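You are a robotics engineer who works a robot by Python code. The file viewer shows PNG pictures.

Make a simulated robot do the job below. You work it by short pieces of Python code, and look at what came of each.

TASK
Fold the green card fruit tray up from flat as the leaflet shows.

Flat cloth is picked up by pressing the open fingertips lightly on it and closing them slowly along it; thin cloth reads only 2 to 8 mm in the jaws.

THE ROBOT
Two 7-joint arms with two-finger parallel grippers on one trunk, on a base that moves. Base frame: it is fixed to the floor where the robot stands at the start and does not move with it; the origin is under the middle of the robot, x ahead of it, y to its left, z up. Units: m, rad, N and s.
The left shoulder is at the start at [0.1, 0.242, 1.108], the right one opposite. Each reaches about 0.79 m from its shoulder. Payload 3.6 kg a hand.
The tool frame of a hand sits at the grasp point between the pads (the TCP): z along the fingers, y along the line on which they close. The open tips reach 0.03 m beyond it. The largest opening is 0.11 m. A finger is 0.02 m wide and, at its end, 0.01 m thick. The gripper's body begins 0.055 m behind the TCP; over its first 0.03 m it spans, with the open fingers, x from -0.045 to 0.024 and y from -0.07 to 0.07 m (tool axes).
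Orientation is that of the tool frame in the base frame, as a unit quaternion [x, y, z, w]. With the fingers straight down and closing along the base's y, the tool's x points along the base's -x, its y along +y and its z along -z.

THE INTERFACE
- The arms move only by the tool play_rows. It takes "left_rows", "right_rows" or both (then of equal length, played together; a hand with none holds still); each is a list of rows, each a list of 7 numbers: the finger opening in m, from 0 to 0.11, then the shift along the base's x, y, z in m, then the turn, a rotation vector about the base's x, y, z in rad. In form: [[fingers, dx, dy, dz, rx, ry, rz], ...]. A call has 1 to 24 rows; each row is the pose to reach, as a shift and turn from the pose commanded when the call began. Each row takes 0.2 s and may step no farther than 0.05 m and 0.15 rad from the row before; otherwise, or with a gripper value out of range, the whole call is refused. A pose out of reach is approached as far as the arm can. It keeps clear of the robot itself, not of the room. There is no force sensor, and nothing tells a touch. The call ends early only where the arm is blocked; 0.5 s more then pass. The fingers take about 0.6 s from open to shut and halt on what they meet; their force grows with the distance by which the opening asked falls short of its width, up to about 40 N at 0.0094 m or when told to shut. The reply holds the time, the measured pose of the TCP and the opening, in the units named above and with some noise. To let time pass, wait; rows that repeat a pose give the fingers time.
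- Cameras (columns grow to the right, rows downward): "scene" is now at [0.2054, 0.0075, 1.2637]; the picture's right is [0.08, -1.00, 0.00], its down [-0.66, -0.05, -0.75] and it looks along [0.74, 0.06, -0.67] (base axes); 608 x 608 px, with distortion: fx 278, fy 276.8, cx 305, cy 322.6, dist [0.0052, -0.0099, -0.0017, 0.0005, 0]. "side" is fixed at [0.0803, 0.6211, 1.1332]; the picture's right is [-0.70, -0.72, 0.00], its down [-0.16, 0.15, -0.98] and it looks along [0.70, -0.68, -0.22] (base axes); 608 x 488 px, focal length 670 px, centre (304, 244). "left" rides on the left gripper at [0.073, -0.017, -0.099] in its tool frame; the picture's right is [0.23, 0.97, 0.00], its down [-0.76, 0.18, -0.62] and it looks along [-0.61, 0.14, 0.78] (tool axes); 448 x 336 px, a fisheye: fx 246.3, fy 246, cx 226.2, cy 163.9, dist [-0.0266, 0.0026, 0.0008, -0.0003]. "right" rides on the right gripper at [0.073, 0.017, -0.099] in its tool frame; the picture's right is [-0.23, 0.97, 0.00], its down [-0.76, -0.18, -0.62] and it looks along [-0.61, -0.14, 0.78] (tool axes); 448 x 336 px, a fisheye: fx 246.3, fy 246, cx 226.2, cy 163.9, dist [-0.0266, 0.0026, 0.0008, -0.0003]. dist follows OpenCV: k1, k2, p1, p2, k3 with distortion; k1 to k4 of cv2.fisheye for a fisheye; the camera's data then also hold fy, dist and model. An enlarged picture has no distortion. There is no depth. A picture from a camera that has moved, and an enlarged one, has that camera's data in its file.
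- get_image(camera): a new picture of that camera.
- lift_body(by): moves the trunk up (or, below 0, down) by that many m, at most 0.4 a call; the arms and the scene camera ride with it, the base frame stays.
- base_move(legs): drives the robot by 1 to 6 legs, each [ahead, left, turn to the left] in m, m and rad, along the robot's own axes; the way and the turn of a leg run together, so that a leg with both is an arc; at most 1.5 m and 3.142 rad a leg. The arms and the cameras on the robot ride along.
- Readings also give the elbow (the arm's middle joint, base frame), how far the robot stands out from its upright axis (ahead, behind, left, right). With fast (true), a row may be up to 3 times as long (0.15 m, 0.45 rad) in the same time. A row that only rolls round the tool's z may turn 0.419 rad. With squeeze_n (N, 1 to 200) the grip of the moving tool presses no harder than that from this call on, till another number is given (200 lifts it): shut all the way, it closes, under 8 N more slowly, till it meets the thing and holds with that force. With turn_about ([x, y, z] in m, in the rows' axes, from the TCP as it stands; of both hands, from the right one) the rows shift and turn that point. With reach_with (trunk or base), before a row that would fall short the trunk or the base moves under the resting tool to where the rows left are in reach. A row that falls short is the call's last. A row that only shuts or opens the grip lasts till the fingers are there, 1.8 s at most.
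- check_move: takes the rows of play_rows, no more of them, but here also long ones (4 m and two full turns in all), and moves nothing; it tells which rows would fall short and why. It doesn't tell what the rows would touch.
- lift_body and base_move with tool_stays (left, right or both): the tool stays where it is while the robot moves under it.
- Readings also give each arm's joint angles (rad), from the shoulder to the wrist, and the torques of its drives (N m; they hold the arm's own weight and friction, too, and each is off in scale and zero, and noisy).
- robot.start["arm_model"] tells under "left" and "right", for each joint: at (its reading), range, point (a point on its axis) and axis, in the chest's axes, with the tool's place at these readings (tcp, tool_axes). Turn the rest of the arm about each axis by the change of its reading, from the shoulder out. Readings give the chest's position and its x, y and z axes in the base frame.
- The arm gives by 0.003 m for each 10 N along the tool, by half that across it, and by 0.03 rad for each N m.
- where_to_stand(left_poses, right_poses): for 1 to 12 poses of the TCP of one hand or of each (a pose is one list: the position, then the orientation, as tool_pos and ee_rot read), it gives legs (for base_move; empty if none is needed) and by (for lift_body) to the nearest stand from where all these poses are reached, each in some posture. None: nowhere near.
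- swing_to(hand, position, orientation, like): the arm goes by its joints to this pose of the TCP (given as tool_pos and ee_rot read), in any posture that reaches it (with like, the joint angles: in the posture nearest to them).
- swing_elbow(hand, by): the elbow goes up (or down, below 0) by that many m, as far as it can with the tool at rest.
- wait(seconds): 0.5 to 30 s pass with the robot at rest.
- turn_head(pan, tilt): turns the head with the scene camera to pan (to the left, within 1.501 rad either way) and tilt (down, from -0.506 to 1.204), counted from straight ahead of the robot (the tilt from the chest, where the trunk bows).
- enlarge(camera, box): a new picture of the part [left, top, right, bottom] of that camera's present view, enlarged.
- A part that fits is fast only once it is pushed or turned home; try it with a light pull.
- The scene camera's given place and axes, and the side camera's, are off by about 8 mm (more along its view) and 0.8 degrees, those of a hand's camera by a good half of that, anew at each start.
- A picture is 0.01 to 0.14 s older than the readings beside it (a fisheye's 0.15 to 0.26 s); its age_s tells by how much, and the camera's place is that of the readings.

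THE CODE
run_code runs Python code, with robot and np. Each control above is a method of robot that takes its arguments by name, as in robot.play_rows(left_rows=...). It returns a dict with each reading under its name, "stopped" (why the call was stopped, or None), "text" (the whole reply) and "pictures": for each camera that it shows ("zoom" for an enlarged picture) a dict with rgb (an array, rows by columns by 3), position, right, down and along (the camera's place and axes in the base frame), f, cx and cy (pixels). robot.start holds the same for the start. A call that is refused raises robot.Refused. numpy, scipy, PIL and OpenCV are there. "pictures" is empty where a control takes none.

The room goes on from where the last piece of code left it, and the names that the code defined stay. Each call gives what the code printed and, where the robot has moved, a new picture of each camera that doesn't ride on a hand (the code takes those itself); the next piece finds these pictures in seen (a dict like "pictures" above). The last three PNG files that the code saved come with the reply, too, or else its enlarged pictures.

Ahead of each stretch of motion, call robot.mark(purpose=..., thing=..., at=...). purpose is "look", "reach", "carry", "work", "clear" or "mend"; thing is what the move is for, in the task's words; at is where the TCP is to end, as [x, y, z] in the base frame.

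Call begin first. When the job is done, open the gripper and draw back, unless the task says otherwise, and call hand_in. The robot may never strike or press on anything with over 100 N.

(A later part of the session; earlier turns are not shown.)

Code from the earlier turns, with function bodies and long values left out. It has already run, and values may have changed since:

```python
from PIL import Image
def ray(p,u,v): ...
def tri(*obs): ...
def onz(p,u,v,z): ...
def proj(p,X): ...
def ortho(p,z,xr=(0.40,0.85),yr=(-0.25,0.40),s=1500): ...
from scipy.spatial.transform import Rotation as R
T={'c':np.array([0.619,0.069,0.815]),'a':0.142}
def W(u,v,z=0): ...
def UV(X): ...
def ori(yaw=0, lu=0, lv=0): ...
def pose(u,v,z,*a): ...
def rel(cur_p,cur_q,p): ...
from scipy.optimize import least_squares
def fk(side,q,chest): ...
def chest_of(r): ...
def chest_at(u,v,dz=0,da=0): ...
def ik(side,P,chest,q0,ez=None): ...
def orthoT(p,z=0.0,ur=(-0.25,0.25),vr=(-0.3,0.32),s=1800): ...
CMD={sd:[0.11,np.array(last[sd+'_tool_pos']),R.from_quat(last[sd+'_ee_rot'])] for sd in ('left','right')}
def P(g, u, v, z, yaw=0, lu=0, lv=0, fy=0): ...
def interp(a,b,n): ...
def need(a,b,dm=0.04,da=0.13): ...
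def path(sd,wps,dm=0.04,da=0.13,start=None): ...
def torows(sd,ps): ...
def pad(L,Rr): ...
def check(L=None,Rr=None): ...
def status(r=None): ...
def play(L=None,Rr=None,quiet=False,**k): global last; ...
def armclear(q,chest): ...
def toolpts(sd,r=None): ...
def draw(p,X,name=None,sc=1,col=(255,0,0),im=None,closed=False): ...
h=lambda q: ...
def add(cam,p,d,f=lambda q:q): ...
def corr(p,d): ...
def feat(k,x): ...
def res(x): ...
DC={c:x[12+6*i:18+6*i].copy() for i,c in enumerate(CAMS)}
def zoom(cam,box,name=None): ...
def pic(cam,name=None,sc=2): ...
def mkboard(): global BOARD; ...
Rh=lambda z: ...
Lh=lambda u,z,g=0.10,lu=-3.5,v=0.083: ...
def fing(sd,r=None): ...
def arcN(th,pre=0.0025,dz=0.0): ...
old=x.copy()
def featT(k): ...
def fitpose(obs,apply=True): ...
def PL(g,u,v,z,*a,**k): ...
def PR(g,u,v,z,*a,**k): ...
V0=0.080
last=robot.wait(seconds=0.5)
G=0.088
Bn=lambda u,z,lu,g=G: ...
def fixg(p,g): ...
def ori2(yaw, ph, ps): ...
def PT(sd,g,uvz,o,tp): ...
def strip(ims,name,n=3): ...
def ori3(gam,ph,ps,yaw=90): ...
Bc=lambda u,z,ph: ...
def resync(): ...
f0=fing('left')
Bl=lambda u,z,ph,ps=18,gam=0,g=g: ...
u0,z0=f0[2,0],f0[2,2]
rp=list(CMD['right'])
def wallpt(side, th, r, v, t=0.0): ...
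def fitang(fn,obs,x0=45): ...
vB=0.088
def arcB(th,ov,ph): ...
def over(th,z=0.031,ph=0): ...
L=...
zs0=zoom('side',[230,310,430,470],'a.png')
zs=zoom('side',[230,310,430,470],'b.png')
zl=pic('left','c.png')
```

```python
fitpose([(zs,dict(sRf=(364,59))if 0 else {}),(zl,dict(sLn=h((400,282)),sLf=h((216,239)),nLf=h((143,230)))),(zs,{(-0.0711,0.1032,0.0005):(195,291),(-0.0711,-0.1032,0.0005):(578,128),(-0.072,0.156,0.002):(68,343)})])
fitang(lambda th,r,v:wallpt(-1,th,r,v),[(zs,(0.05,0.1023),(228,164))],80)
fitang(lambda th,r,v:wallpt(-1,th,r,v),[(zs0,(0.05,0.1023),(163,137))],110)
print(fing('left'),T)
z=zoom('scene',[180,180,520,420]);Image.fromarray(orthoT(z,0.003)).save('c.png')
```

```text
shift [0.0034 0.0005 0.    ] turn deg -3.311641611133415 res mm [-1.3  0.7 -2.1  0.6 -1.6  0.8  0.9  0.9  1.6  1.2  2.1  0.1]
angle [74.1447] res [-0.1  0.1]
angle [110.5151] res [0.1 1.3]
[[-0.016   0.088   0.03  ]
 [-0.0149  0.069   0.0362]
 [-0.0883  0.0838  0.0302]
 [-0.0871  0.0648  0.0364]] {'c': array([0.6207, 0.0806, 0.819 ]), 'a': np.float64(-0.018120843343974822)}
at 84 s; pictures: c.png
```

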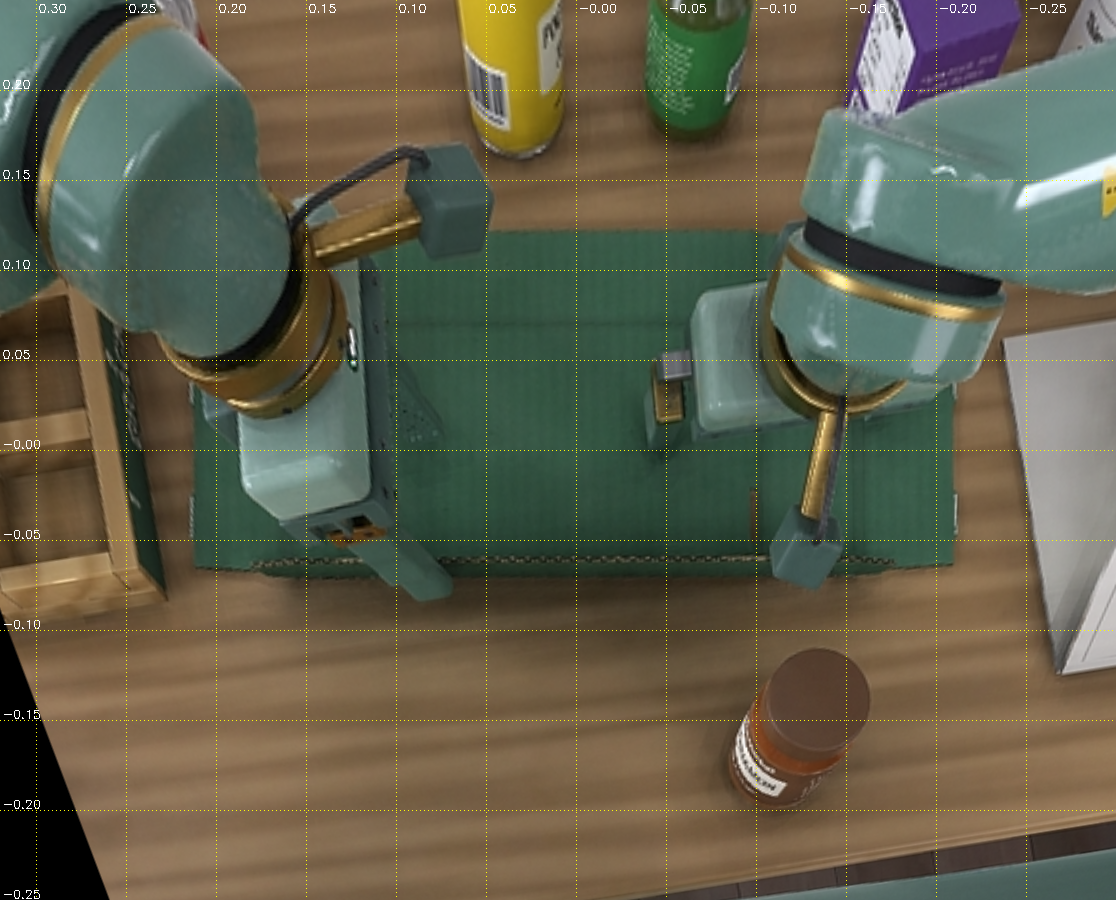

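```python
def level(sd,zlow):
    g,p,o=CMD[sd];yv=o.apply([0,1,0]);yh=yv*[1,1,0];yh/=np.linalg.norm(yh);ax=np.cross(yv,yh)
    o2=R.from_rotvec(ax/np.linalg.norm(ax)*np.arcsin(np.linalg.norm(ax)))*o
    piv=np.array([0.01,0.058,0.03]);X=p+o.apply(piv);X[2]=T['c'][2]+zlow
    return [g,X-o2.apply(piv),o2]
rp=level('right',-0.0055)
vB=0.080
L=path('left',[over(82)+[2]])+[over(96),over(110),over(122),over(130,0.030),over(134,0.030)]
play(L,path('right',[rp+[2]]))
print(fing('right'))
zs0=zoom('side',[230,310,430,470],'a.png')
fitang(lambda th,r,v:wallpt(-1,th,r,v),[(zs0,(0.05,0.1023),(140,140))],110)
```

```text
left tip [-0.0129  0.0728  0.0308] err mm [-2.5  1.3 -1.9] rot [0.003 0.01  0.001] gap 0.0726 elb [-0.17  0.37  0.3 ] 
   q [1.321, 0.426, -1.614, 1.585, -2.096, 1.328, -0.962] tq [17.06, 0.0, 7.39, 1.27, -0.43, -0.74, -0.07]
right tip [ 0.0162 -0.1049  0.0042] err mm [-0.5  2.2  6.1] rot [ 0.001 -0.006 -0.004] gap 0.1098 elb [-0.08 -0.38  0.34] 
   q [1.464, 0.634, -1.991, 1.963, -2.756, 1.353, -1.883] tq [4.59, -0.06, 0.89, 2.72, 1.01, 0.32, -0.34]
[[ 0.0331 -0.158   0.0077]
 [ 0.0146 -0.1606  0.0006]
 [ 0.0178 -0.0493  0.0077]
 [-0.0007 -0.0519  0.0006]]
angle [123.5662] res [1.2 2.3]
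at 86 s; pictures: scene, side, a.png
```

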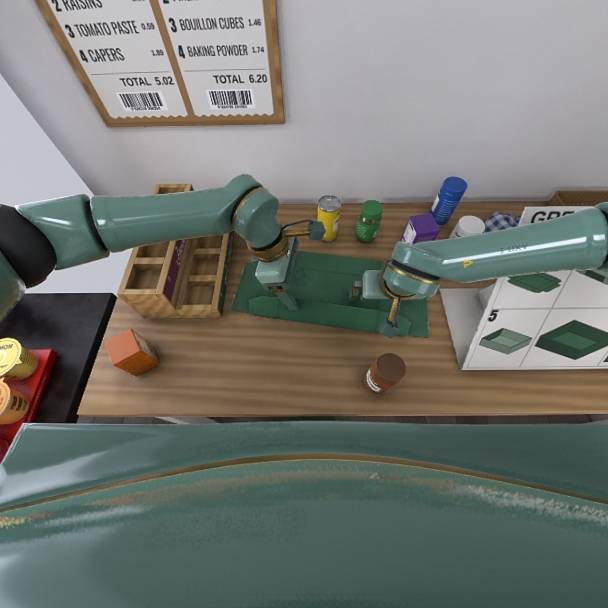

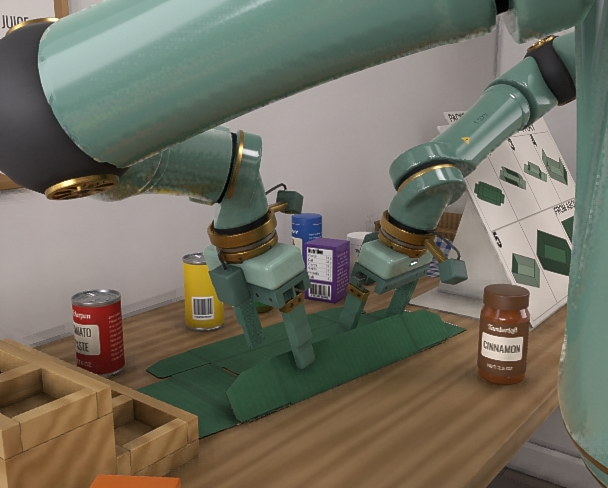

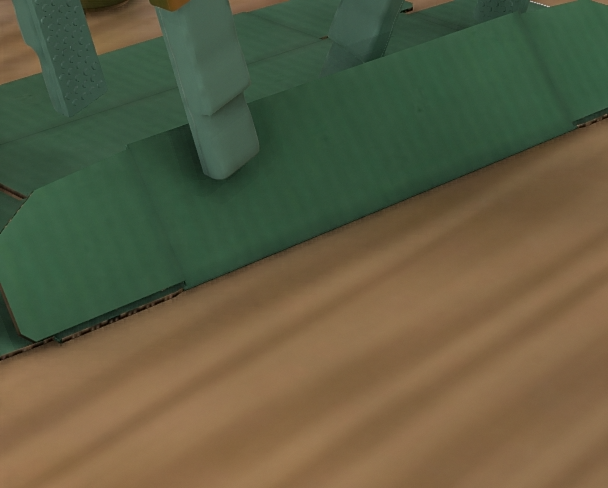

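```python
Tsave=(T['c'].copy(),T['a'])
# the hinge's outer ends, as they were seen in the last fit
ref=[UV(onz(zs,*q,0.8205)) for q in [(195,291),(578,128),(68,343)]];print(ref)
fitpose([(zs0,{tuple(ref[0]-[0,0,0.0005]):(187,289),tuple(ref[1]-[0,0,0.0005]):(575,127),tuple(ref[2]-[0,0,0.0005]):(59,340)})])
fitang(lambda th,r,v:wallpt(-1,th,r,v,0.0016),[(zs0,(0.05,0.1023),(128,145)),(zs0,(0.05,-0.1023),(515,13))],120)
print(fing('left'))
```

```text
[array([-0.0697,  0.1031,  0.0015]), array([-0.0688, -0.1037,  0.0015]), array([-0.0689,  0.1561,  0.0015])]
shift [0.002  0.0002 0.    ] turn deg -0.5421916340526117 res mm [ 0.1 -0.1 -0.1  0.3  0.  -0.1]
angle [130.9324] res [0.4 1.5 1.4 1.2]
[[ 0.0206  0.0824  0.0274]
 [ 0.0208  0.0633  0.0335]
 [-0.052   0.0816  0.0281]
 [-0.0518  0.0626  0.0343]]
at 86 s; pictures: none, as the robot has not moved
```

```python
T0={'c':np.array([old[0],old[1],0.819]),'a':old[3]}
def W0(u,v,z=0):
    c,s_=np.cos(T0['a']),np.sin(T0['a']);return T0['c']+np.array([c*u-s_*v,s_*u+c*v,z])
def boxpts(lo,hi,d=0.008):
    ax=[np.linspace(a,b,max(2,int(np.ceil(abs(b-a)/d))+1)) for a,b in zip(lo,hi)]
    X=np.stack(np.meshgrid(*ax,indexing='ij'),-1).reshape(-1,3);m=np.zeros(len(X),bool)
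    for i in range(3):m|=(X[:,i]==ax[i][0])|(X[:,i]==ax[i][-1])
    return X[m]
def cylpts(c,r,z0,z1): return np.array([[c[0]+rr*np.cos(a),c[1]+rr*np.sin(a),z] for z,rr in [(z,r) for z in np.linspace(z0,z1,12)]+[(z1,r/2)] for a in np.linspace(0,6.28,20)])
def handpts(sd,g):
    cy=-0.017 if sd=='left' else 0.017;B=[boxpts([-0.026,-0.072,-0.125],[0.026,0.072,-0.055]),boxpts([-0.05,-0.02,-0.11],[-0.026,0.02,-0.06]),boxpts([0.062,cy-0.02,-0.128],[0.102,cy+0.02,-0.088]),cylpts([0,0],0.043,-0.2,-0.125)]
    for sg in (-1,1):
        for lo,hi in [([-0.01,g/2,0.01],[0.01,g/2+0.01,0.03]),([-0.014,g/2,-0.04],[0.014,g/2+0.017,0.01]),([-0.018,g/2,-0.075],[0.018,g/2+0.022,-0.04])]:
            B.append(boxpts(lo,hi,0.005)*[1,sg,1])
    return np.vstack(B)
from scipy.spatial import cKDTree
w0=lambda X:np.array([W0(*p) for p in X])
bl,tl=np.array([-0.1547,-0.2426,0.0]),np.array([-0.0026,-0.2435,0.266])
OBST={'jar':w0(cylpts([-0.1735,-0.081],0.026,0,0.102)),'yel':w0(cylpts([0.208,0],0.028,0,0.097)),'grn':w0(cylpts([0.199,-0.095],0.026,0,0.092)),'red':w0(cylpts([0.194,0.175],0.028,0,0.089)),
 'pur':w0(cylpts([0.150,-0.203],0.036,0,0.09)),'rack':w0(np.r_[boxpts([-0.028,0.234,0],[0.3,0.31,0.04]),boxpts([-0.028,0.30,0],[0.3,0.39,0.10])]),
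 'leaf':w0(np.r_[[bl+(tl-bl)*a+[0,-b,0] for a in np.linspace(0,1,40) for b in np.linspace(0,0.35,45)],[[0.04-0.08*a,-0.26-b,0.2*a] for a in np.linspace(0,1,25) for b in np.linspace(0,0.1,10)]])}
TREES={k:cKDTree(v) for k,v in OBST.items()}
def hp(sd,p): return p[1]+p[2].apply(handpts(sd,p[0]))
def clear(L=None,Rr=None):
    L,Rr,n=pad(L,Rr);best={}
    for i in range(n):
        Hs={sd:hp(sd,X[i] if X else CMD[sd]) for sd,X in (('left',L),('right',Rr))}
        for sd,H in Hs.items():
            for k,t in TREES.items():
                d=t.query(H,distance_upper_bound=0.04)[0].min()
                if d<best.get(sd[0]+'-'+k,(0.04,))[0]:best[sd[0]+'-'+k]=(round(float(d),3),i)
        d=cKDTree(Hs['left']).query(Hs['right'],distance_upper_bound=0.04)[0].min()
        if d<best.get('hands',(0.04,))[0]:best['hands']=(round(float(d),3),i)
    print('clear:',best)
def armchk(Rr,ez=None):
    q=np.array(last['right_joint angles']);ch=chest_of(last);out=[]
    for p in Rr:
        q,e,er,pts=ik('right',np.r_[p[1],p[2].as_quat()],ch,q,ez or (1.16+0.55*(p[1][2]-0.853)));out.append(armclear(q,ch).min())
    print('forearm to leaflet',np.round(out,3),'q',np.round(q,2))
sD=corr(seen['side'],DC['side']);im=None
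for sd in ('left','right'):
    pp=[last[sd+'_finger_gap'],np.array(last[sd+'_tool_pos']),R.from_quat(last[sd+'_ee_rot'])];im=draw(sD,hp(sd,pp)[::3],sc=2,im=im,col=(255,0,0) if sd=='left' else (255,255,0))
im=draw(sD,np.vstack(list(OBST.values()))[::5],'a.png',sc=2,im=im,col=(0,0,255))
def carry(p,Tn):  # the pose p after the tray frame has moved to Tn
    Rz=R.from_rotvec([0,0,Tn['a']-T['a']]);return [p[0],Tn['c']+Rz.apply(p[1]-T['c']),Rz*p[2]]
Tn={'c':W0(-0.008,-0.004),'a':T0['a']}
rp=carry(CMD['right'],Tn);Rr=path('right',[rp+[6]]);clear(None,Rr);armchk(Rr)
```

```text
clear: {'r-jar': (0.007, 4)}
forearm to leaflet [0.065 0.065 0.065 0.066 0.066 0.066] q [ 1.44  0.69 -2.    1.98 -2.75  1.25 -2.03]
at 86 s; pictures: a.png
```

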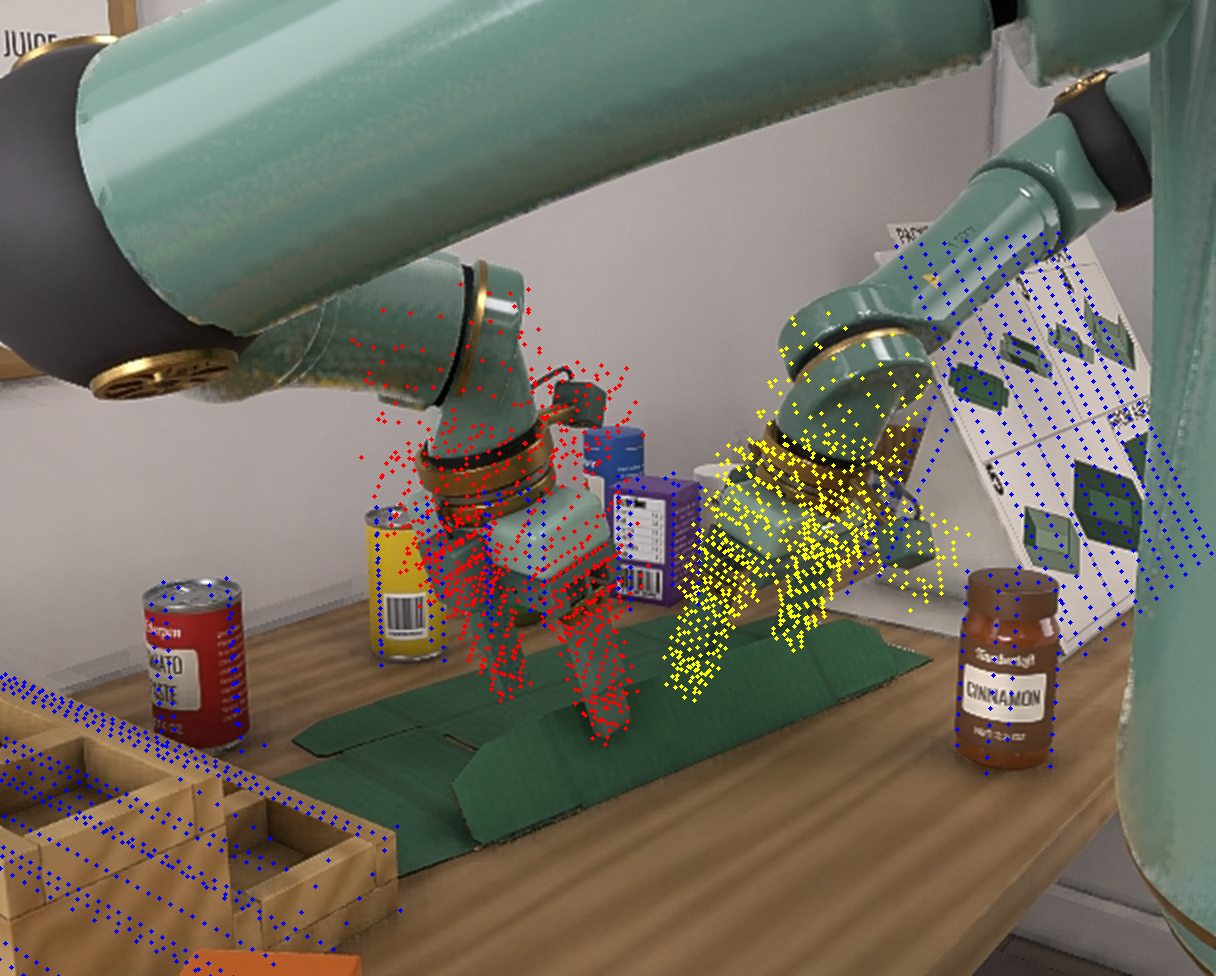

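```python
def handpts(sd,g):
    cy=-0.017 if sd=='left' else 0.017;B=[boxpts([-0.026,-0.072,-0.125],[0.026,0.072,-0.055]),boxpts([-0.05,-0.02,-0.11],[-0.026,0.02,-0.06]),boxpts([0.062,cy-0.016,-0.124],[0.095,cy+0.016,-0.091]),cylpts([0,0],0.043,-0.2,-0.125)]
    for sg in (-1,1):
        for lo,hi in [([-0.01,g/2,0.01],[0.01,g/2+0.01,0.03]),([-0.014,g/2,-0.04],[0.014,g/2+0.017,0.01]),([-0.018,g/2,-0.075],[0.018,g/2+0.022,-0.04])]:
            B.append(boxpts(lo,hi,0.005)*[1,sg,1])
    return np.vstack(B)
robot.mark(purpose='clear',thing='near long wall of the fruit tray',at=list(Bl(-0.085,0.06,0)[1]))
play([over(118),Bl(-0.072,0.034,0),Bl(-0.084,0.04,0,ps=16)],quiet=True)
zs=zoom('side',[230,310,430,470],'a.png')
for th in (80,90):print(proj(zs,wallpt(-1,th,0.05,0.1023,0.0008)))
```

```text
[[210.3539 155.7945]]
[[192.4796 145.5337]]
at 88 s; pictures: scene, side, a.png
```

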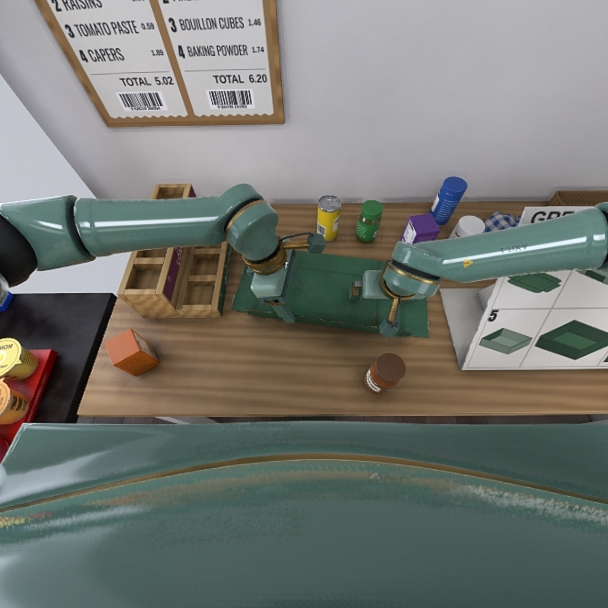

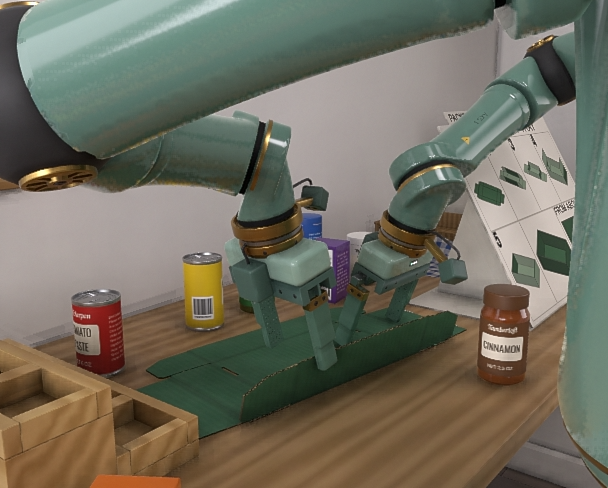

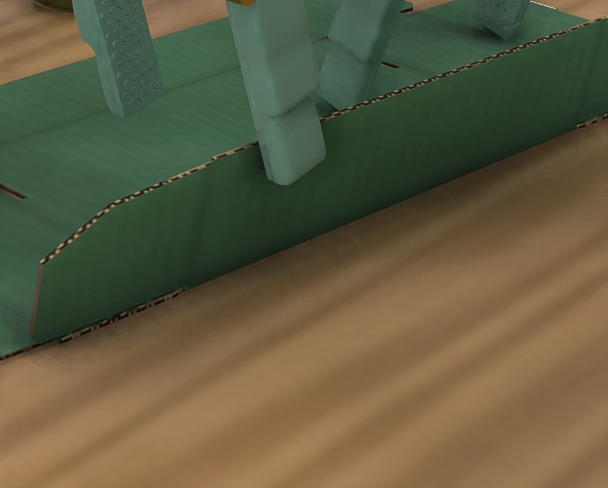

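```python
play([Bl(-0.095,0.036,0,ps=16),Bl(-0.106,0.032,0,ps=16)],quiet=True)
zs=zoom('side',[230,310,430,470],'a.png');pic('left','b.png')
for th in (50,60,70,80,90):print(th,proj(zs,wallpt(-1,th,0.05,0.1023,0.0008)))
print(fing('left'))
```

```text
50 [[259.9579 210.6545]]
60 [[244.6891 188.8188]]
70 [[227.9566 170.3498]]
80 [[210.3539 155.7945]]
90 [[192.4796 145.5337]]
[[-0.0335  0.083   0.0313]
 [-0.0334  0.0637  0.0367]
 [-0.1061  0.0826  0.0311]
 [-0.106   0.0634  0.0366]]
at 89 s; pictures: scene, side, a.png, b.png
```

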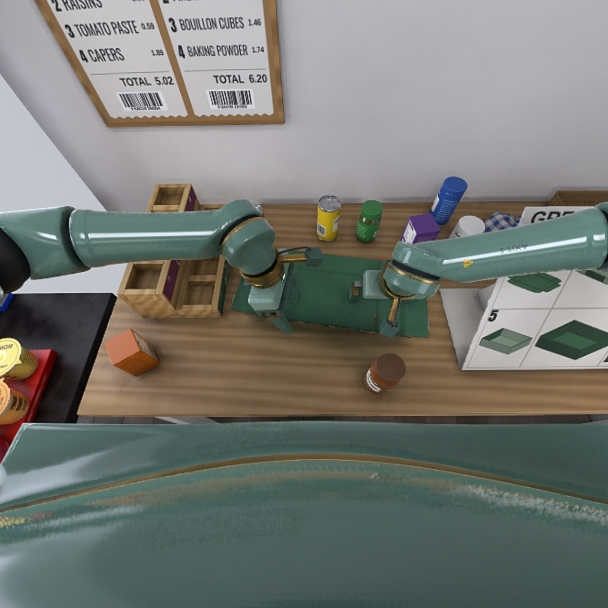

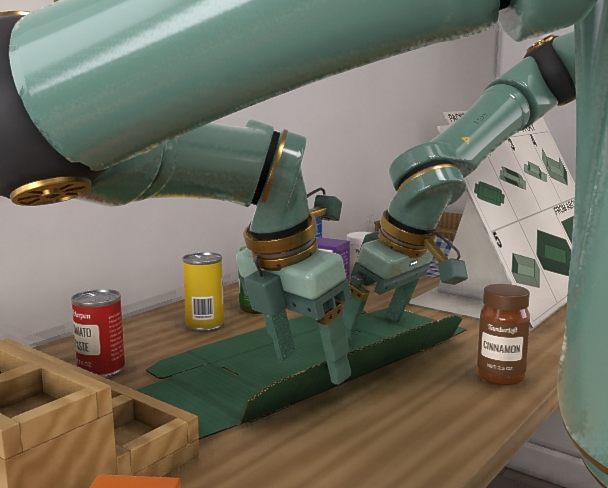

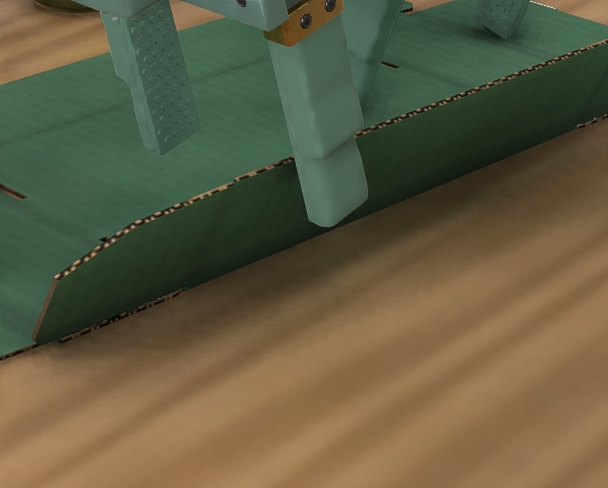

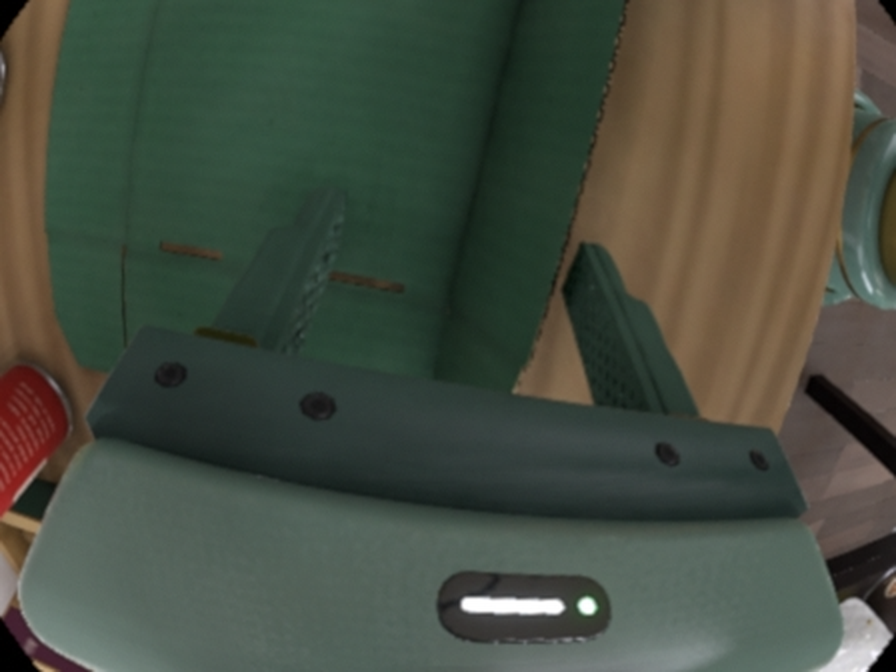

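```python
def tipN(th,r=0.038,ps=16):
    t=np.radians(th);return Bl(-0.0711-r*np.cos(t)-0.0016*np.sin(t),0.0025+r*np.sin(t)-0.0016*np.cos(t),0,ps=ps)
robot.mark(purpose='work',thing='near long wall of the fruit tray',at=list(tipN(170)[1]))
L=[Bl(-0.093,0.033,0,ps=16),Bl(-0.078,0.037,0,ps=16),tipN(100),tipN(120),tipN(138),tipN(152)]
clear(L+[tipN(172)]);play(L)
zs0=zoom('side',[230,310,430,470],'a.png')
e=UV(last['left_tool_pos'])-UV(CMD['left'][1])
if abs(e[2])<0.004:
    play([tipN(163),tipN(173)]);print(fing('left'))
    zs0=zoom('side',[200,310,400,470],'b.png')
```

```text
clear: {'r-jar': (0.021, 0)}
left tip [-0.006   0.0708  0.0258] err mm [-3.3 -0.6  1.6] rot [0.003 0.012 0.003] gap 0.0726 elb [-0.17  0.35  0.31] 
   q [1.34, 0.38, -1.637, 1.508, -2.086, 1.346, -0.998] tq [15.2, -0.61, 5.79, 0.06, -0.98, -1.25, -0.18]
right tip [ 0.0151 -0.105   0.0042] err mm [-0.6  2.2  6.1] rot [ 0.001 -0.006 -0.004] gap 0.1098 elb [-0.08 -0.38  0.34] 
   q [1.464, 0.634, -1.991, 1.962, -2.758, 1.351, -1.881] tq [4.98, 0.44, 1.22, 3.05, 1.1, 0.38, -0.3]
left tip [-0.0003  0.0725  0.0193] err mm [-1.8  1.2  8.1] rot [0.001 0.03  0.   ] gap 0.0734 elb [-0.17  0.35  0.3 ] 
   q [1.33, 0.358, -1.637, 1.45, -2.061, 1.346, -1.04] tq [10.99, 0.07, 2.29, -1.46, -2.17, -1.92, -0.29]
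right tip [ 0.0151 -0.1052  0.0042] err mm [-0.7  2.1  6.1] rot [-0.003 -0.011 -0.006] gap 0.1098 elb [-0.07 -0.38  0.34] 
   q [1.463, 0.632, -1.991, 1.96, -2.759, 1.351, -1.88] tq [4.75, 0.39, 1.07, 3.46, 1.23, 0.42, -0.36]
[[ 0.0363  0.0822  0.0154]
 [ 0.0365  0.0629  0.0209]
 [-0.037   0.0821  0.0176]
 [-0.0369  0.0629  0.0231]]
at 93 s; pictures: scene, side, a.png, b.png
```

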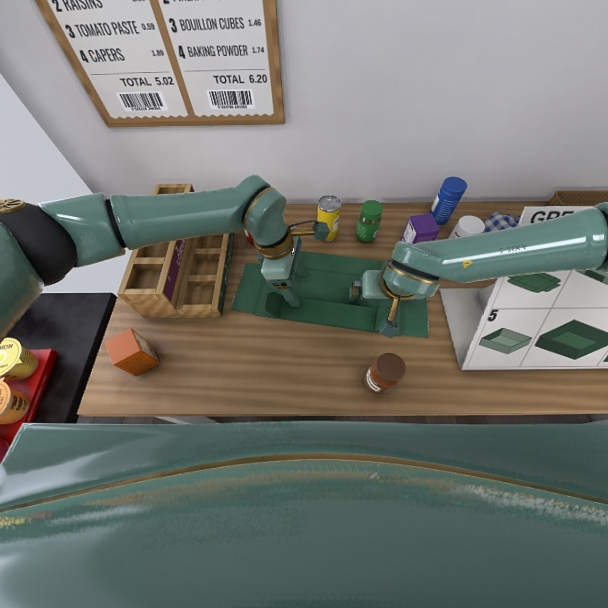

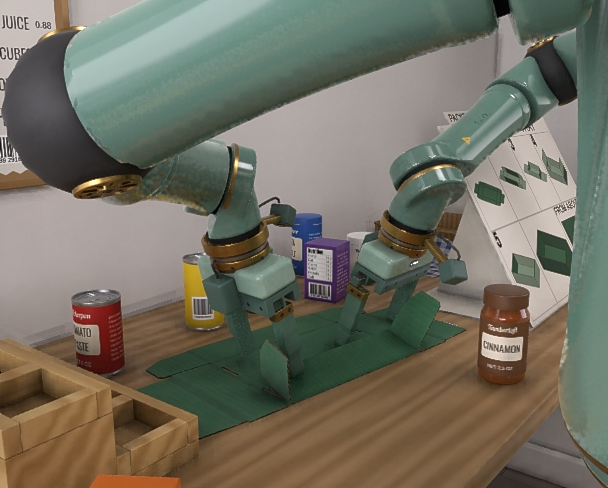

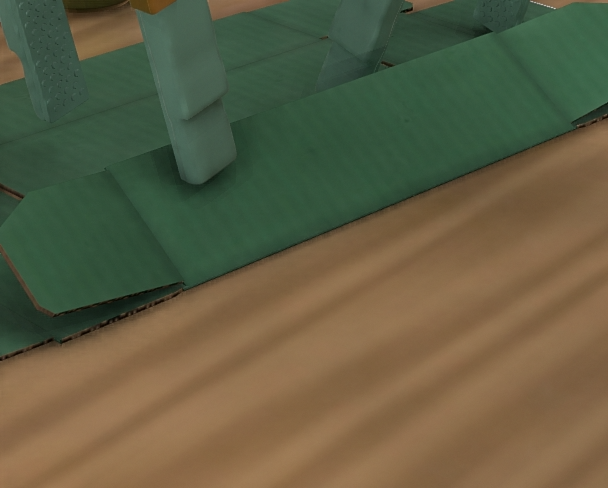

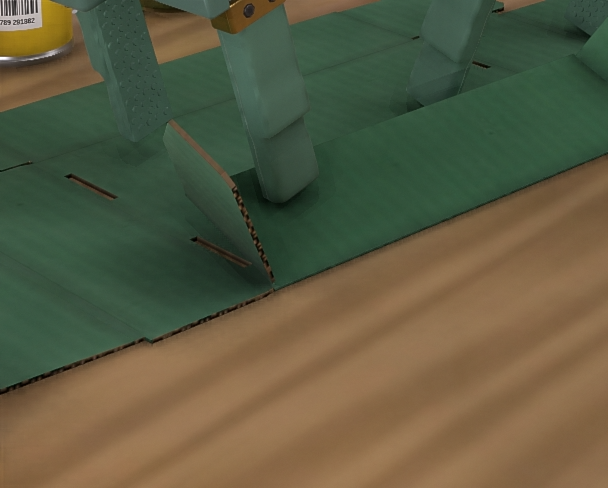

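```python
robot.mark(purpose='mend',thing='near long wall of the fruit tray',at=list(Bl(-0.095,0.045,0,ps=16)[1]))
play([tipN(155),tipN(138),tipN(118),tipN(98),Bl(-0.082,0.041,0,ps=16),Bl(-0.096,0.043,0,ps=16)])
zs=zoom('side',[210,290,490,470],'a.png');pic('left','b.png');zoom('scene',[220,220,450,380],'c.png')
for th in (60,70,80,90):print(th,proj(zs,wallpt(-1,th,0.05,0.1023,0.0008)))
```

```text
left tip [-0.0605  0.0719  0.0454] err mm [-0.6  0.5 -0. ] rot [ 0.003 -0.002  0.004] gap 0.0724 elb [-0.19  0.38  0.31] 
   q [1.351, 0.496, -1.658, 1.813, -2.192, 1.361, -0.792] tq [15.29, -0.51, 6.59, 2.17, 0.17, -0.05, -0.07]
right tip [ 0.0152 -0.105   0.0042] err mm [-0.5  2.2  6.1] rot [ 0.    -0.006 -0.002] gap 0.1098 elb [-0.07 -0.38  0.34] 
   q [1.464, 0.634, -1.991, 1.963, -2.756, 1.353, -1.883] tq [4.8, 0.55, 1.3, 2.67, 0.94, 0.33, -0.31]
60 [[218.1635 235.7822]]
70 [[206.2118 222.5901]]
80 [[193.6386 212.1936]]
90 [[180.8714 204.8645]]
at 94 s; pictures: scene, side, a.png, b.png, c.png
```

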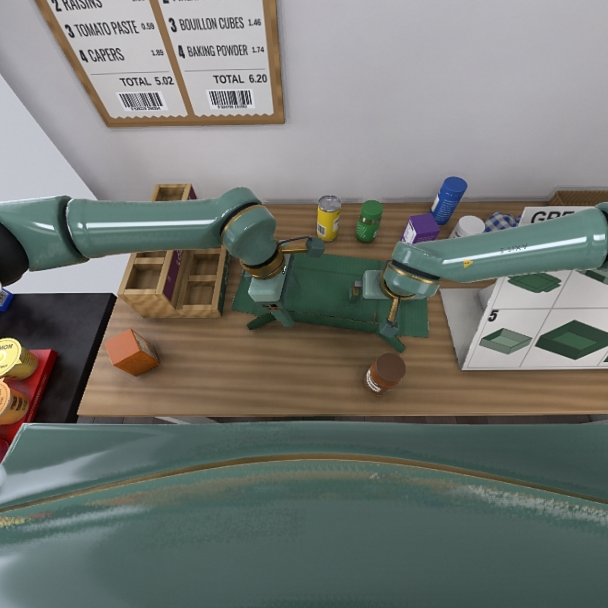

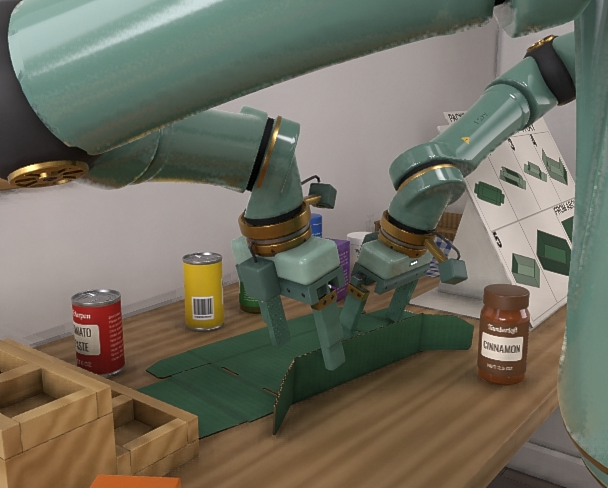

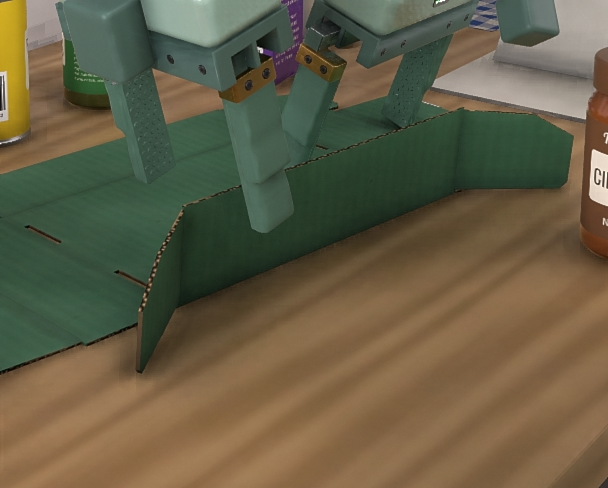

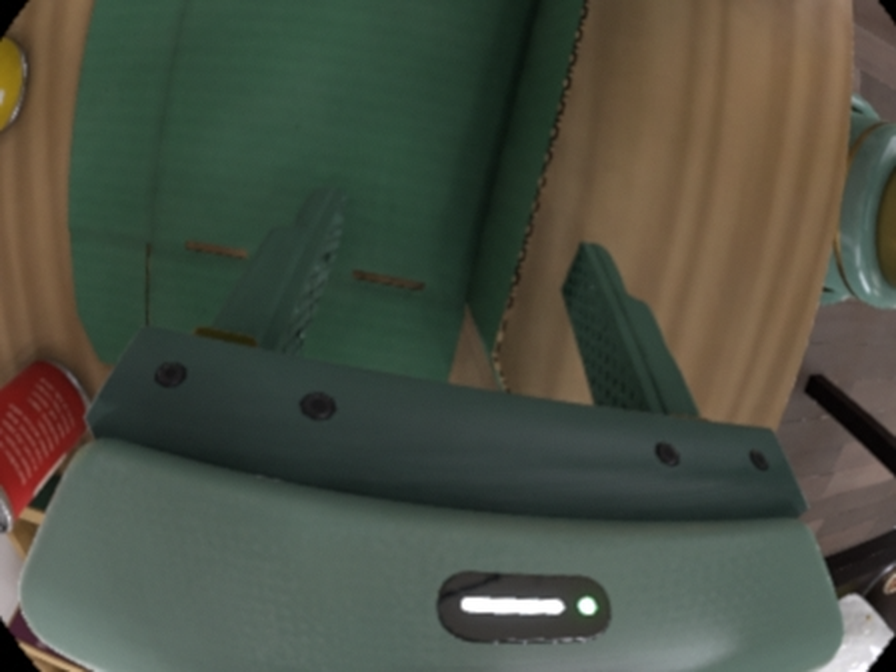

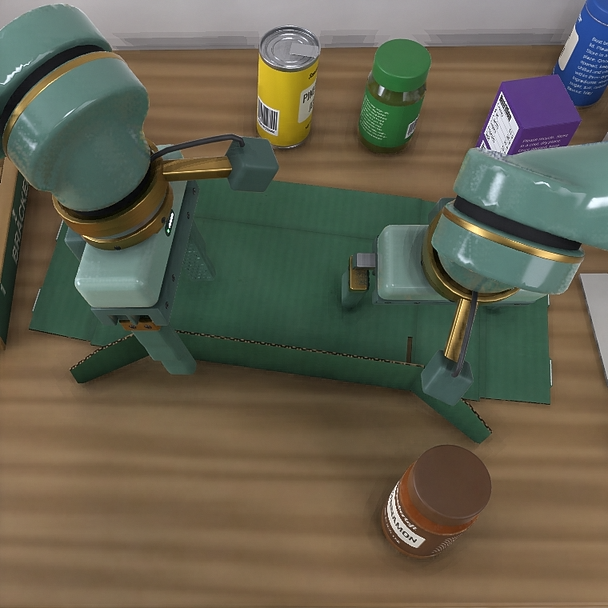

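```python
Tn={'c':W0(0.0,-0.004),'a':T0['a']}
rp=carry(CMD['right'],Tn)
robot.mark(purpose='carry',thing='green card fruit tray',at=list(rp[1]))
L1=path('left',[Bl(-0.094,0.068,0,ps=14)+[2]])
Tcur=dict(T);T.update({'c':Tn['c'].copy(),'a':Tn['a']})
Bf=lambda u,z,ph,gam=-2.6,g=G:PT('left',g,[u,V0-0.009,z],ori3(gam,ph,0),[0.009,-g/2,0.03])  # far finger, by its corner nearest the middle
hov=Bf(0.085,0.070,1.0);T.update(Tcur)
L=L1+path('left',[hov+[6]],start=L1[-1]);Rr=[CMD['right']]*2+path('right',[rp+[6]])
clear(L,Rr);check(L,Rr);play(L,Rr)
T.update(Tn);T['c']=Tn['c'].copy();mkboard()
zl=pic('left','b.png');z=zoom('scene',[180,180,520,420]);Image.fromarray(orthoT(z,0.003)).save('c.png');zC2=zoom('side',[150,345,350,465],'a.png')
```

```text
clear: {'r-jar': (0.02, 3)}
check: every row is in reach
left tip [0.0084 0.0834 0.0712] err mm [-1.1  1.7  0.4] rot [0.    0.008 0.002] gap 0.0884 elb [-0.14  0.32  0.36] 
   q [1.539, 0.239, -1.751, 1.456, -2.149, 1.618, -0.86] tq [17.38, -0.38, 6.54, 1.23, -0.04, -0.04, 0.03]
right tip [ 0.0158 -0.105   0.0065] err mm [-0.7  4.3  8.4] rot [-0.    -0.007 -0.019] gap 0.1099 elb [-0.08 -0.38  0.34] 
   q [1.484, 0.668, -2.014, 1.974, -2.721, 1.25, -2.005] tq [4.98, 2.24, 0.81, 1.42, 0.43, 0.41, -0.76]
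at 97 s; pictures: scene, side, b.png, c.png, a.png
```

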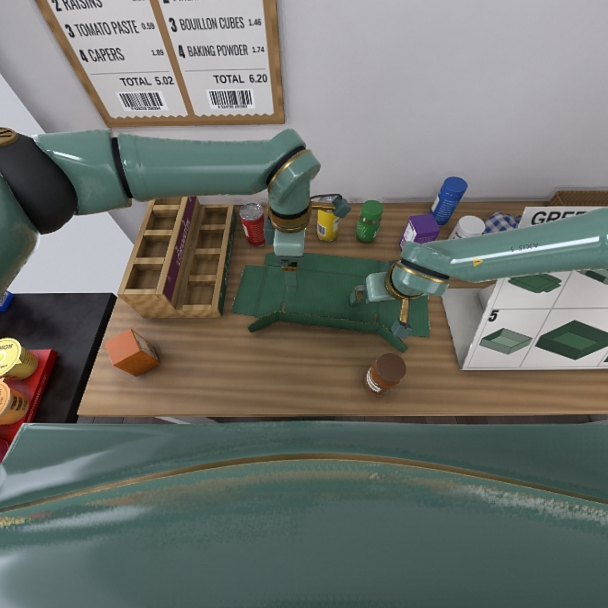

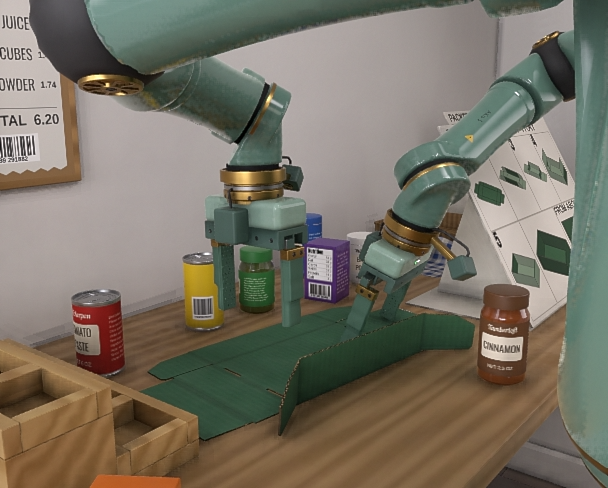

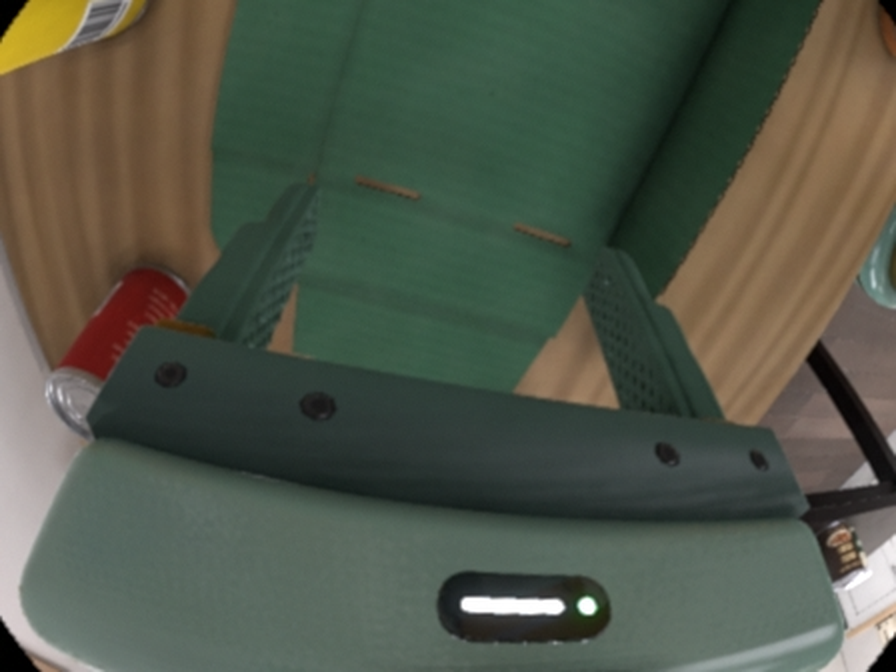

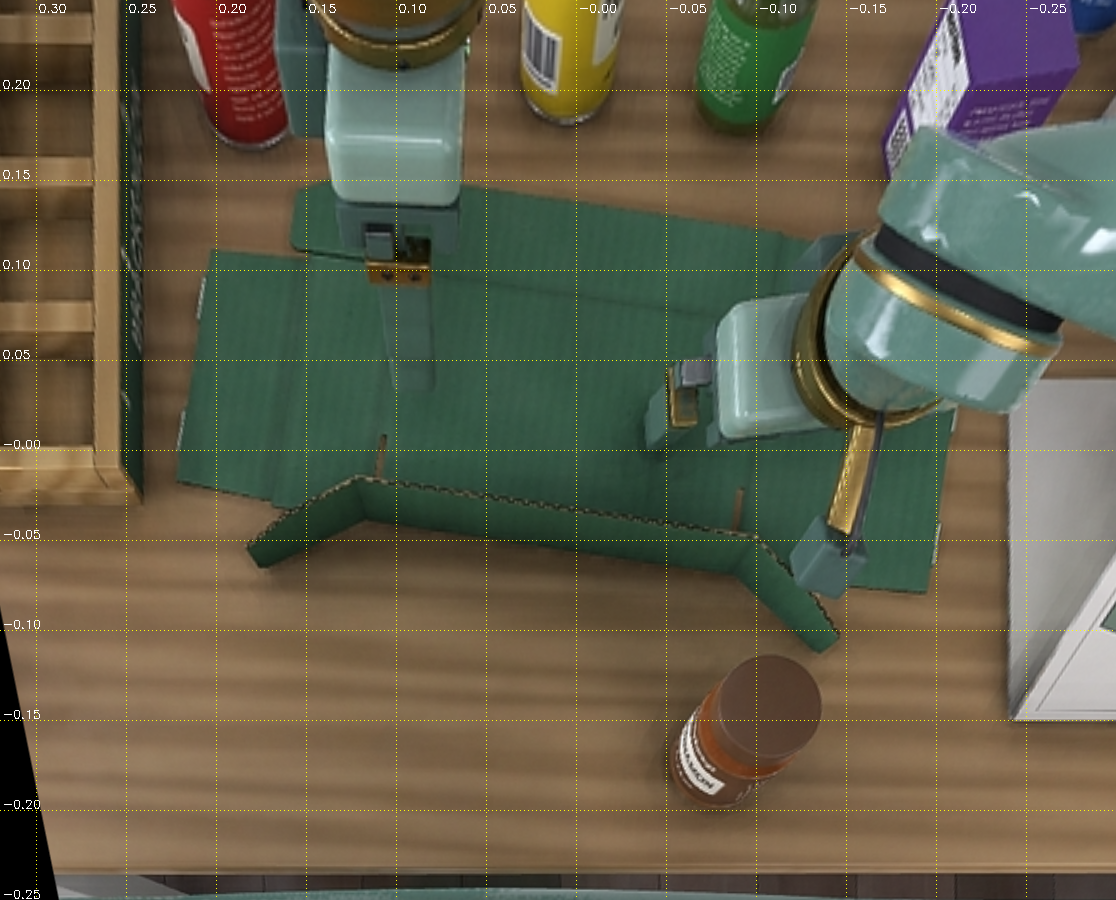

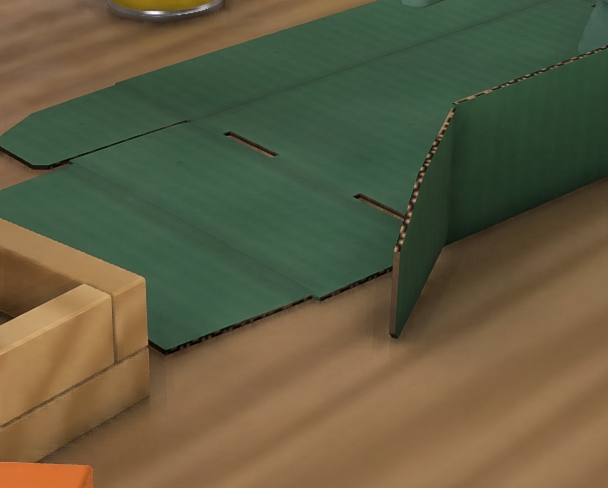

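```python
def oq(z,px,py,zz=0.003): return tuple(proj(z,W(0.25-py/1800,0.32-px/1800,zz))[0])
ob=[(zC2,dict(sLf=(250,144),nLf=(189,121),cLn=(165,349),wLf=(115,83))),(zl,dict(sLf=h((388,187)),sLn=h((541,235)))),(z,dict(cRn=oq(z,927,592),cLf=oq(z,211,250),cLn=oq(z,177,481)))]
fitpose(ob);print(T,fing('right'))
piv=np.array([0.01,0.058,0.03]);Xp=np.array(last['right_tool_pos'])+R.from_quat(last['right_ee_rot']).apply(piv)
da=0.135-T['a'];Rz=R.from_rotvec([0,0,da]);Tcur={'c':T['c'].copy(),'a':T['a']}
cn=Xp+Rz.apply(T['c']-Xp);cn[2]=0.819;Tn={'c':cn,'a':0.135};print(Tn,np.degrees(da))
p_in=Bf(0.127,0.008,1.2);p_dn=Bf(0.125,0.0012,1.2)
T.update(Tn);print(UV(Xp))
o=ori(0,-20,4);Xq=Xp.copy();Xq[2]=0.819-0.001;rp=[0.11,Xq-o.apply(piv),o]
p_end=Bf(0.1205,0.0010,1.2);T.update(Tcur)
p_in[2]=p_dn[2]=p_end[2]
for p,(uu,zz) in ((p_in,(0.128,0.008)),(p_dn,(0.126,0.0012))):p[1]=W(uu,0.072,zz)-p[2].apply([0.009,-G/2,0.03])
L=path('left',[p_in+[4],p_dn+[2],p_end+[6]]);Rr=path('right',[rp+[4]])
clear(L,Rr);check(L,Rr)
```

```text
shift [0.0166 0.0037 0.    ] turn deg -8.51702511088235 res mm [-0.7 -0.  -0.8 -0.4 -0.3  0.4 -0.3  0.2  1.   0.1  2.4 -0.2 -0.2 -0.3
  0.6 -0.5  0.4 -0.9]
{'c': array([0.6212, 0.0811, 0.819 ]), 'a': np.float64(-0.005750281391351598)} [[ 0.0393 -0.1558  0.0102]
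 [ 0.0214 -0.161   0.003 ]
 [ 0.0086 -0.0503  0.0099]
 [-0.0093 -0.0555  0.0028]]
{'c': array([0.6137, 0.0821, 0.819 ]), 'a': 0.135} 8.064397089003174
[-0.0101 -0.0526  0.0028]
clear: {'r-jar': (0.017, 1), 'l-yel': (0.015, 4)}
check: every row is in reach
at 97 s; pictures: scene, side
```

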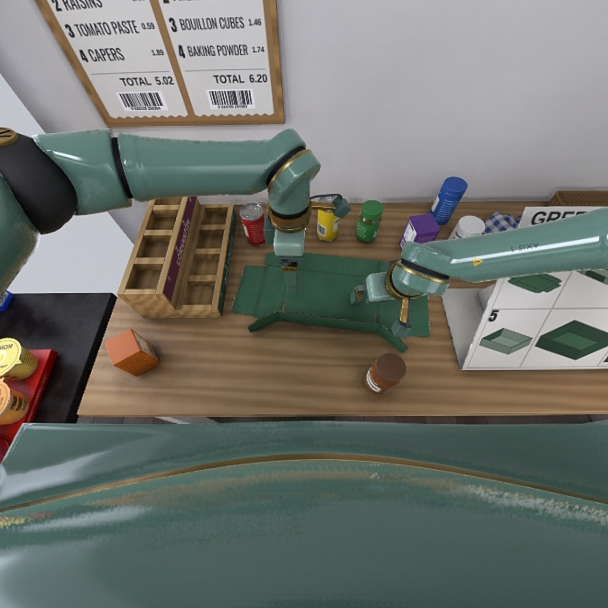

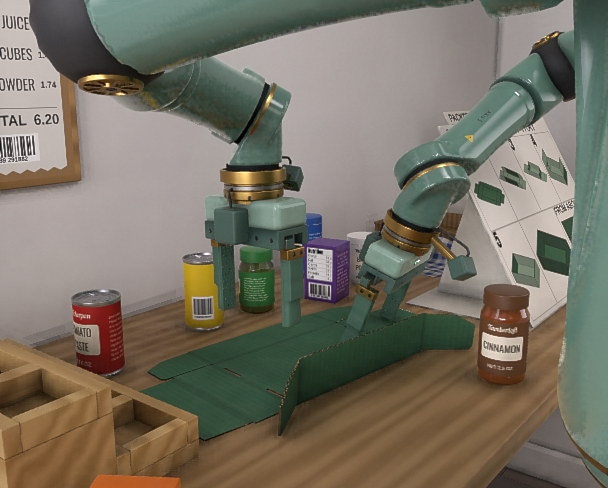

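```python
robot.mark(purpose='reach',thing='far long wall of the fruit tray',at=list(p_end[1]))
play(L,Rr);T.update(Tn);T['c']=Tn['c'].copy();mkboard()
print(fing('left'),fing('right'))
zl=pic('left','b.png');zC2=zoom('side',[150,345,350,465],'a.png');zr=pic('right','c.png')
```

```text
left tip [0.0576 0.093  0.0014] err mm [ 0.3  0.2 -0.5] rot [-0.    -0.003  0.008] gap 0.0888 elb [-0.14  0.28  0.31] 
   q [1.398, 0.126, -1.749, 1.082, -2.15, 1.504, -1.051] tq [16.95, -1.54, 4.88, 1.85, 0.45, 0.5, -0.01]
right tip [ 0.0034 -0.1065  0.0089] err mm [-3.1  1.7  2.5] rot [0.009 0.002 0.007] gap 0.1099 elb [-0.07 -0.36  0.35] 
   q [1.497, 0.595, -2.023, 1.988, -2.752, 1.433, -1.892] tq [10.27, 1.59, 5.0, 1.34, -0.34, 0.42, -0.08]
[[0.1221 0.0904 0.0006]
 [0.1213 0.0704 0.0006]
 [0.0334 0.0938 0.0022]
 [0.0326 0.0738 0.0022]] [[ 0.0048 -0.1626  0.0155]
 [-0.014  -0.1629  0.0087]
 [ 0.0054 -0.0529  0.009 ]
 [-0.0134 -0.0532  0.0022]]
at 99 s; pictures: scene, side, b.png, a.png, c.png
```

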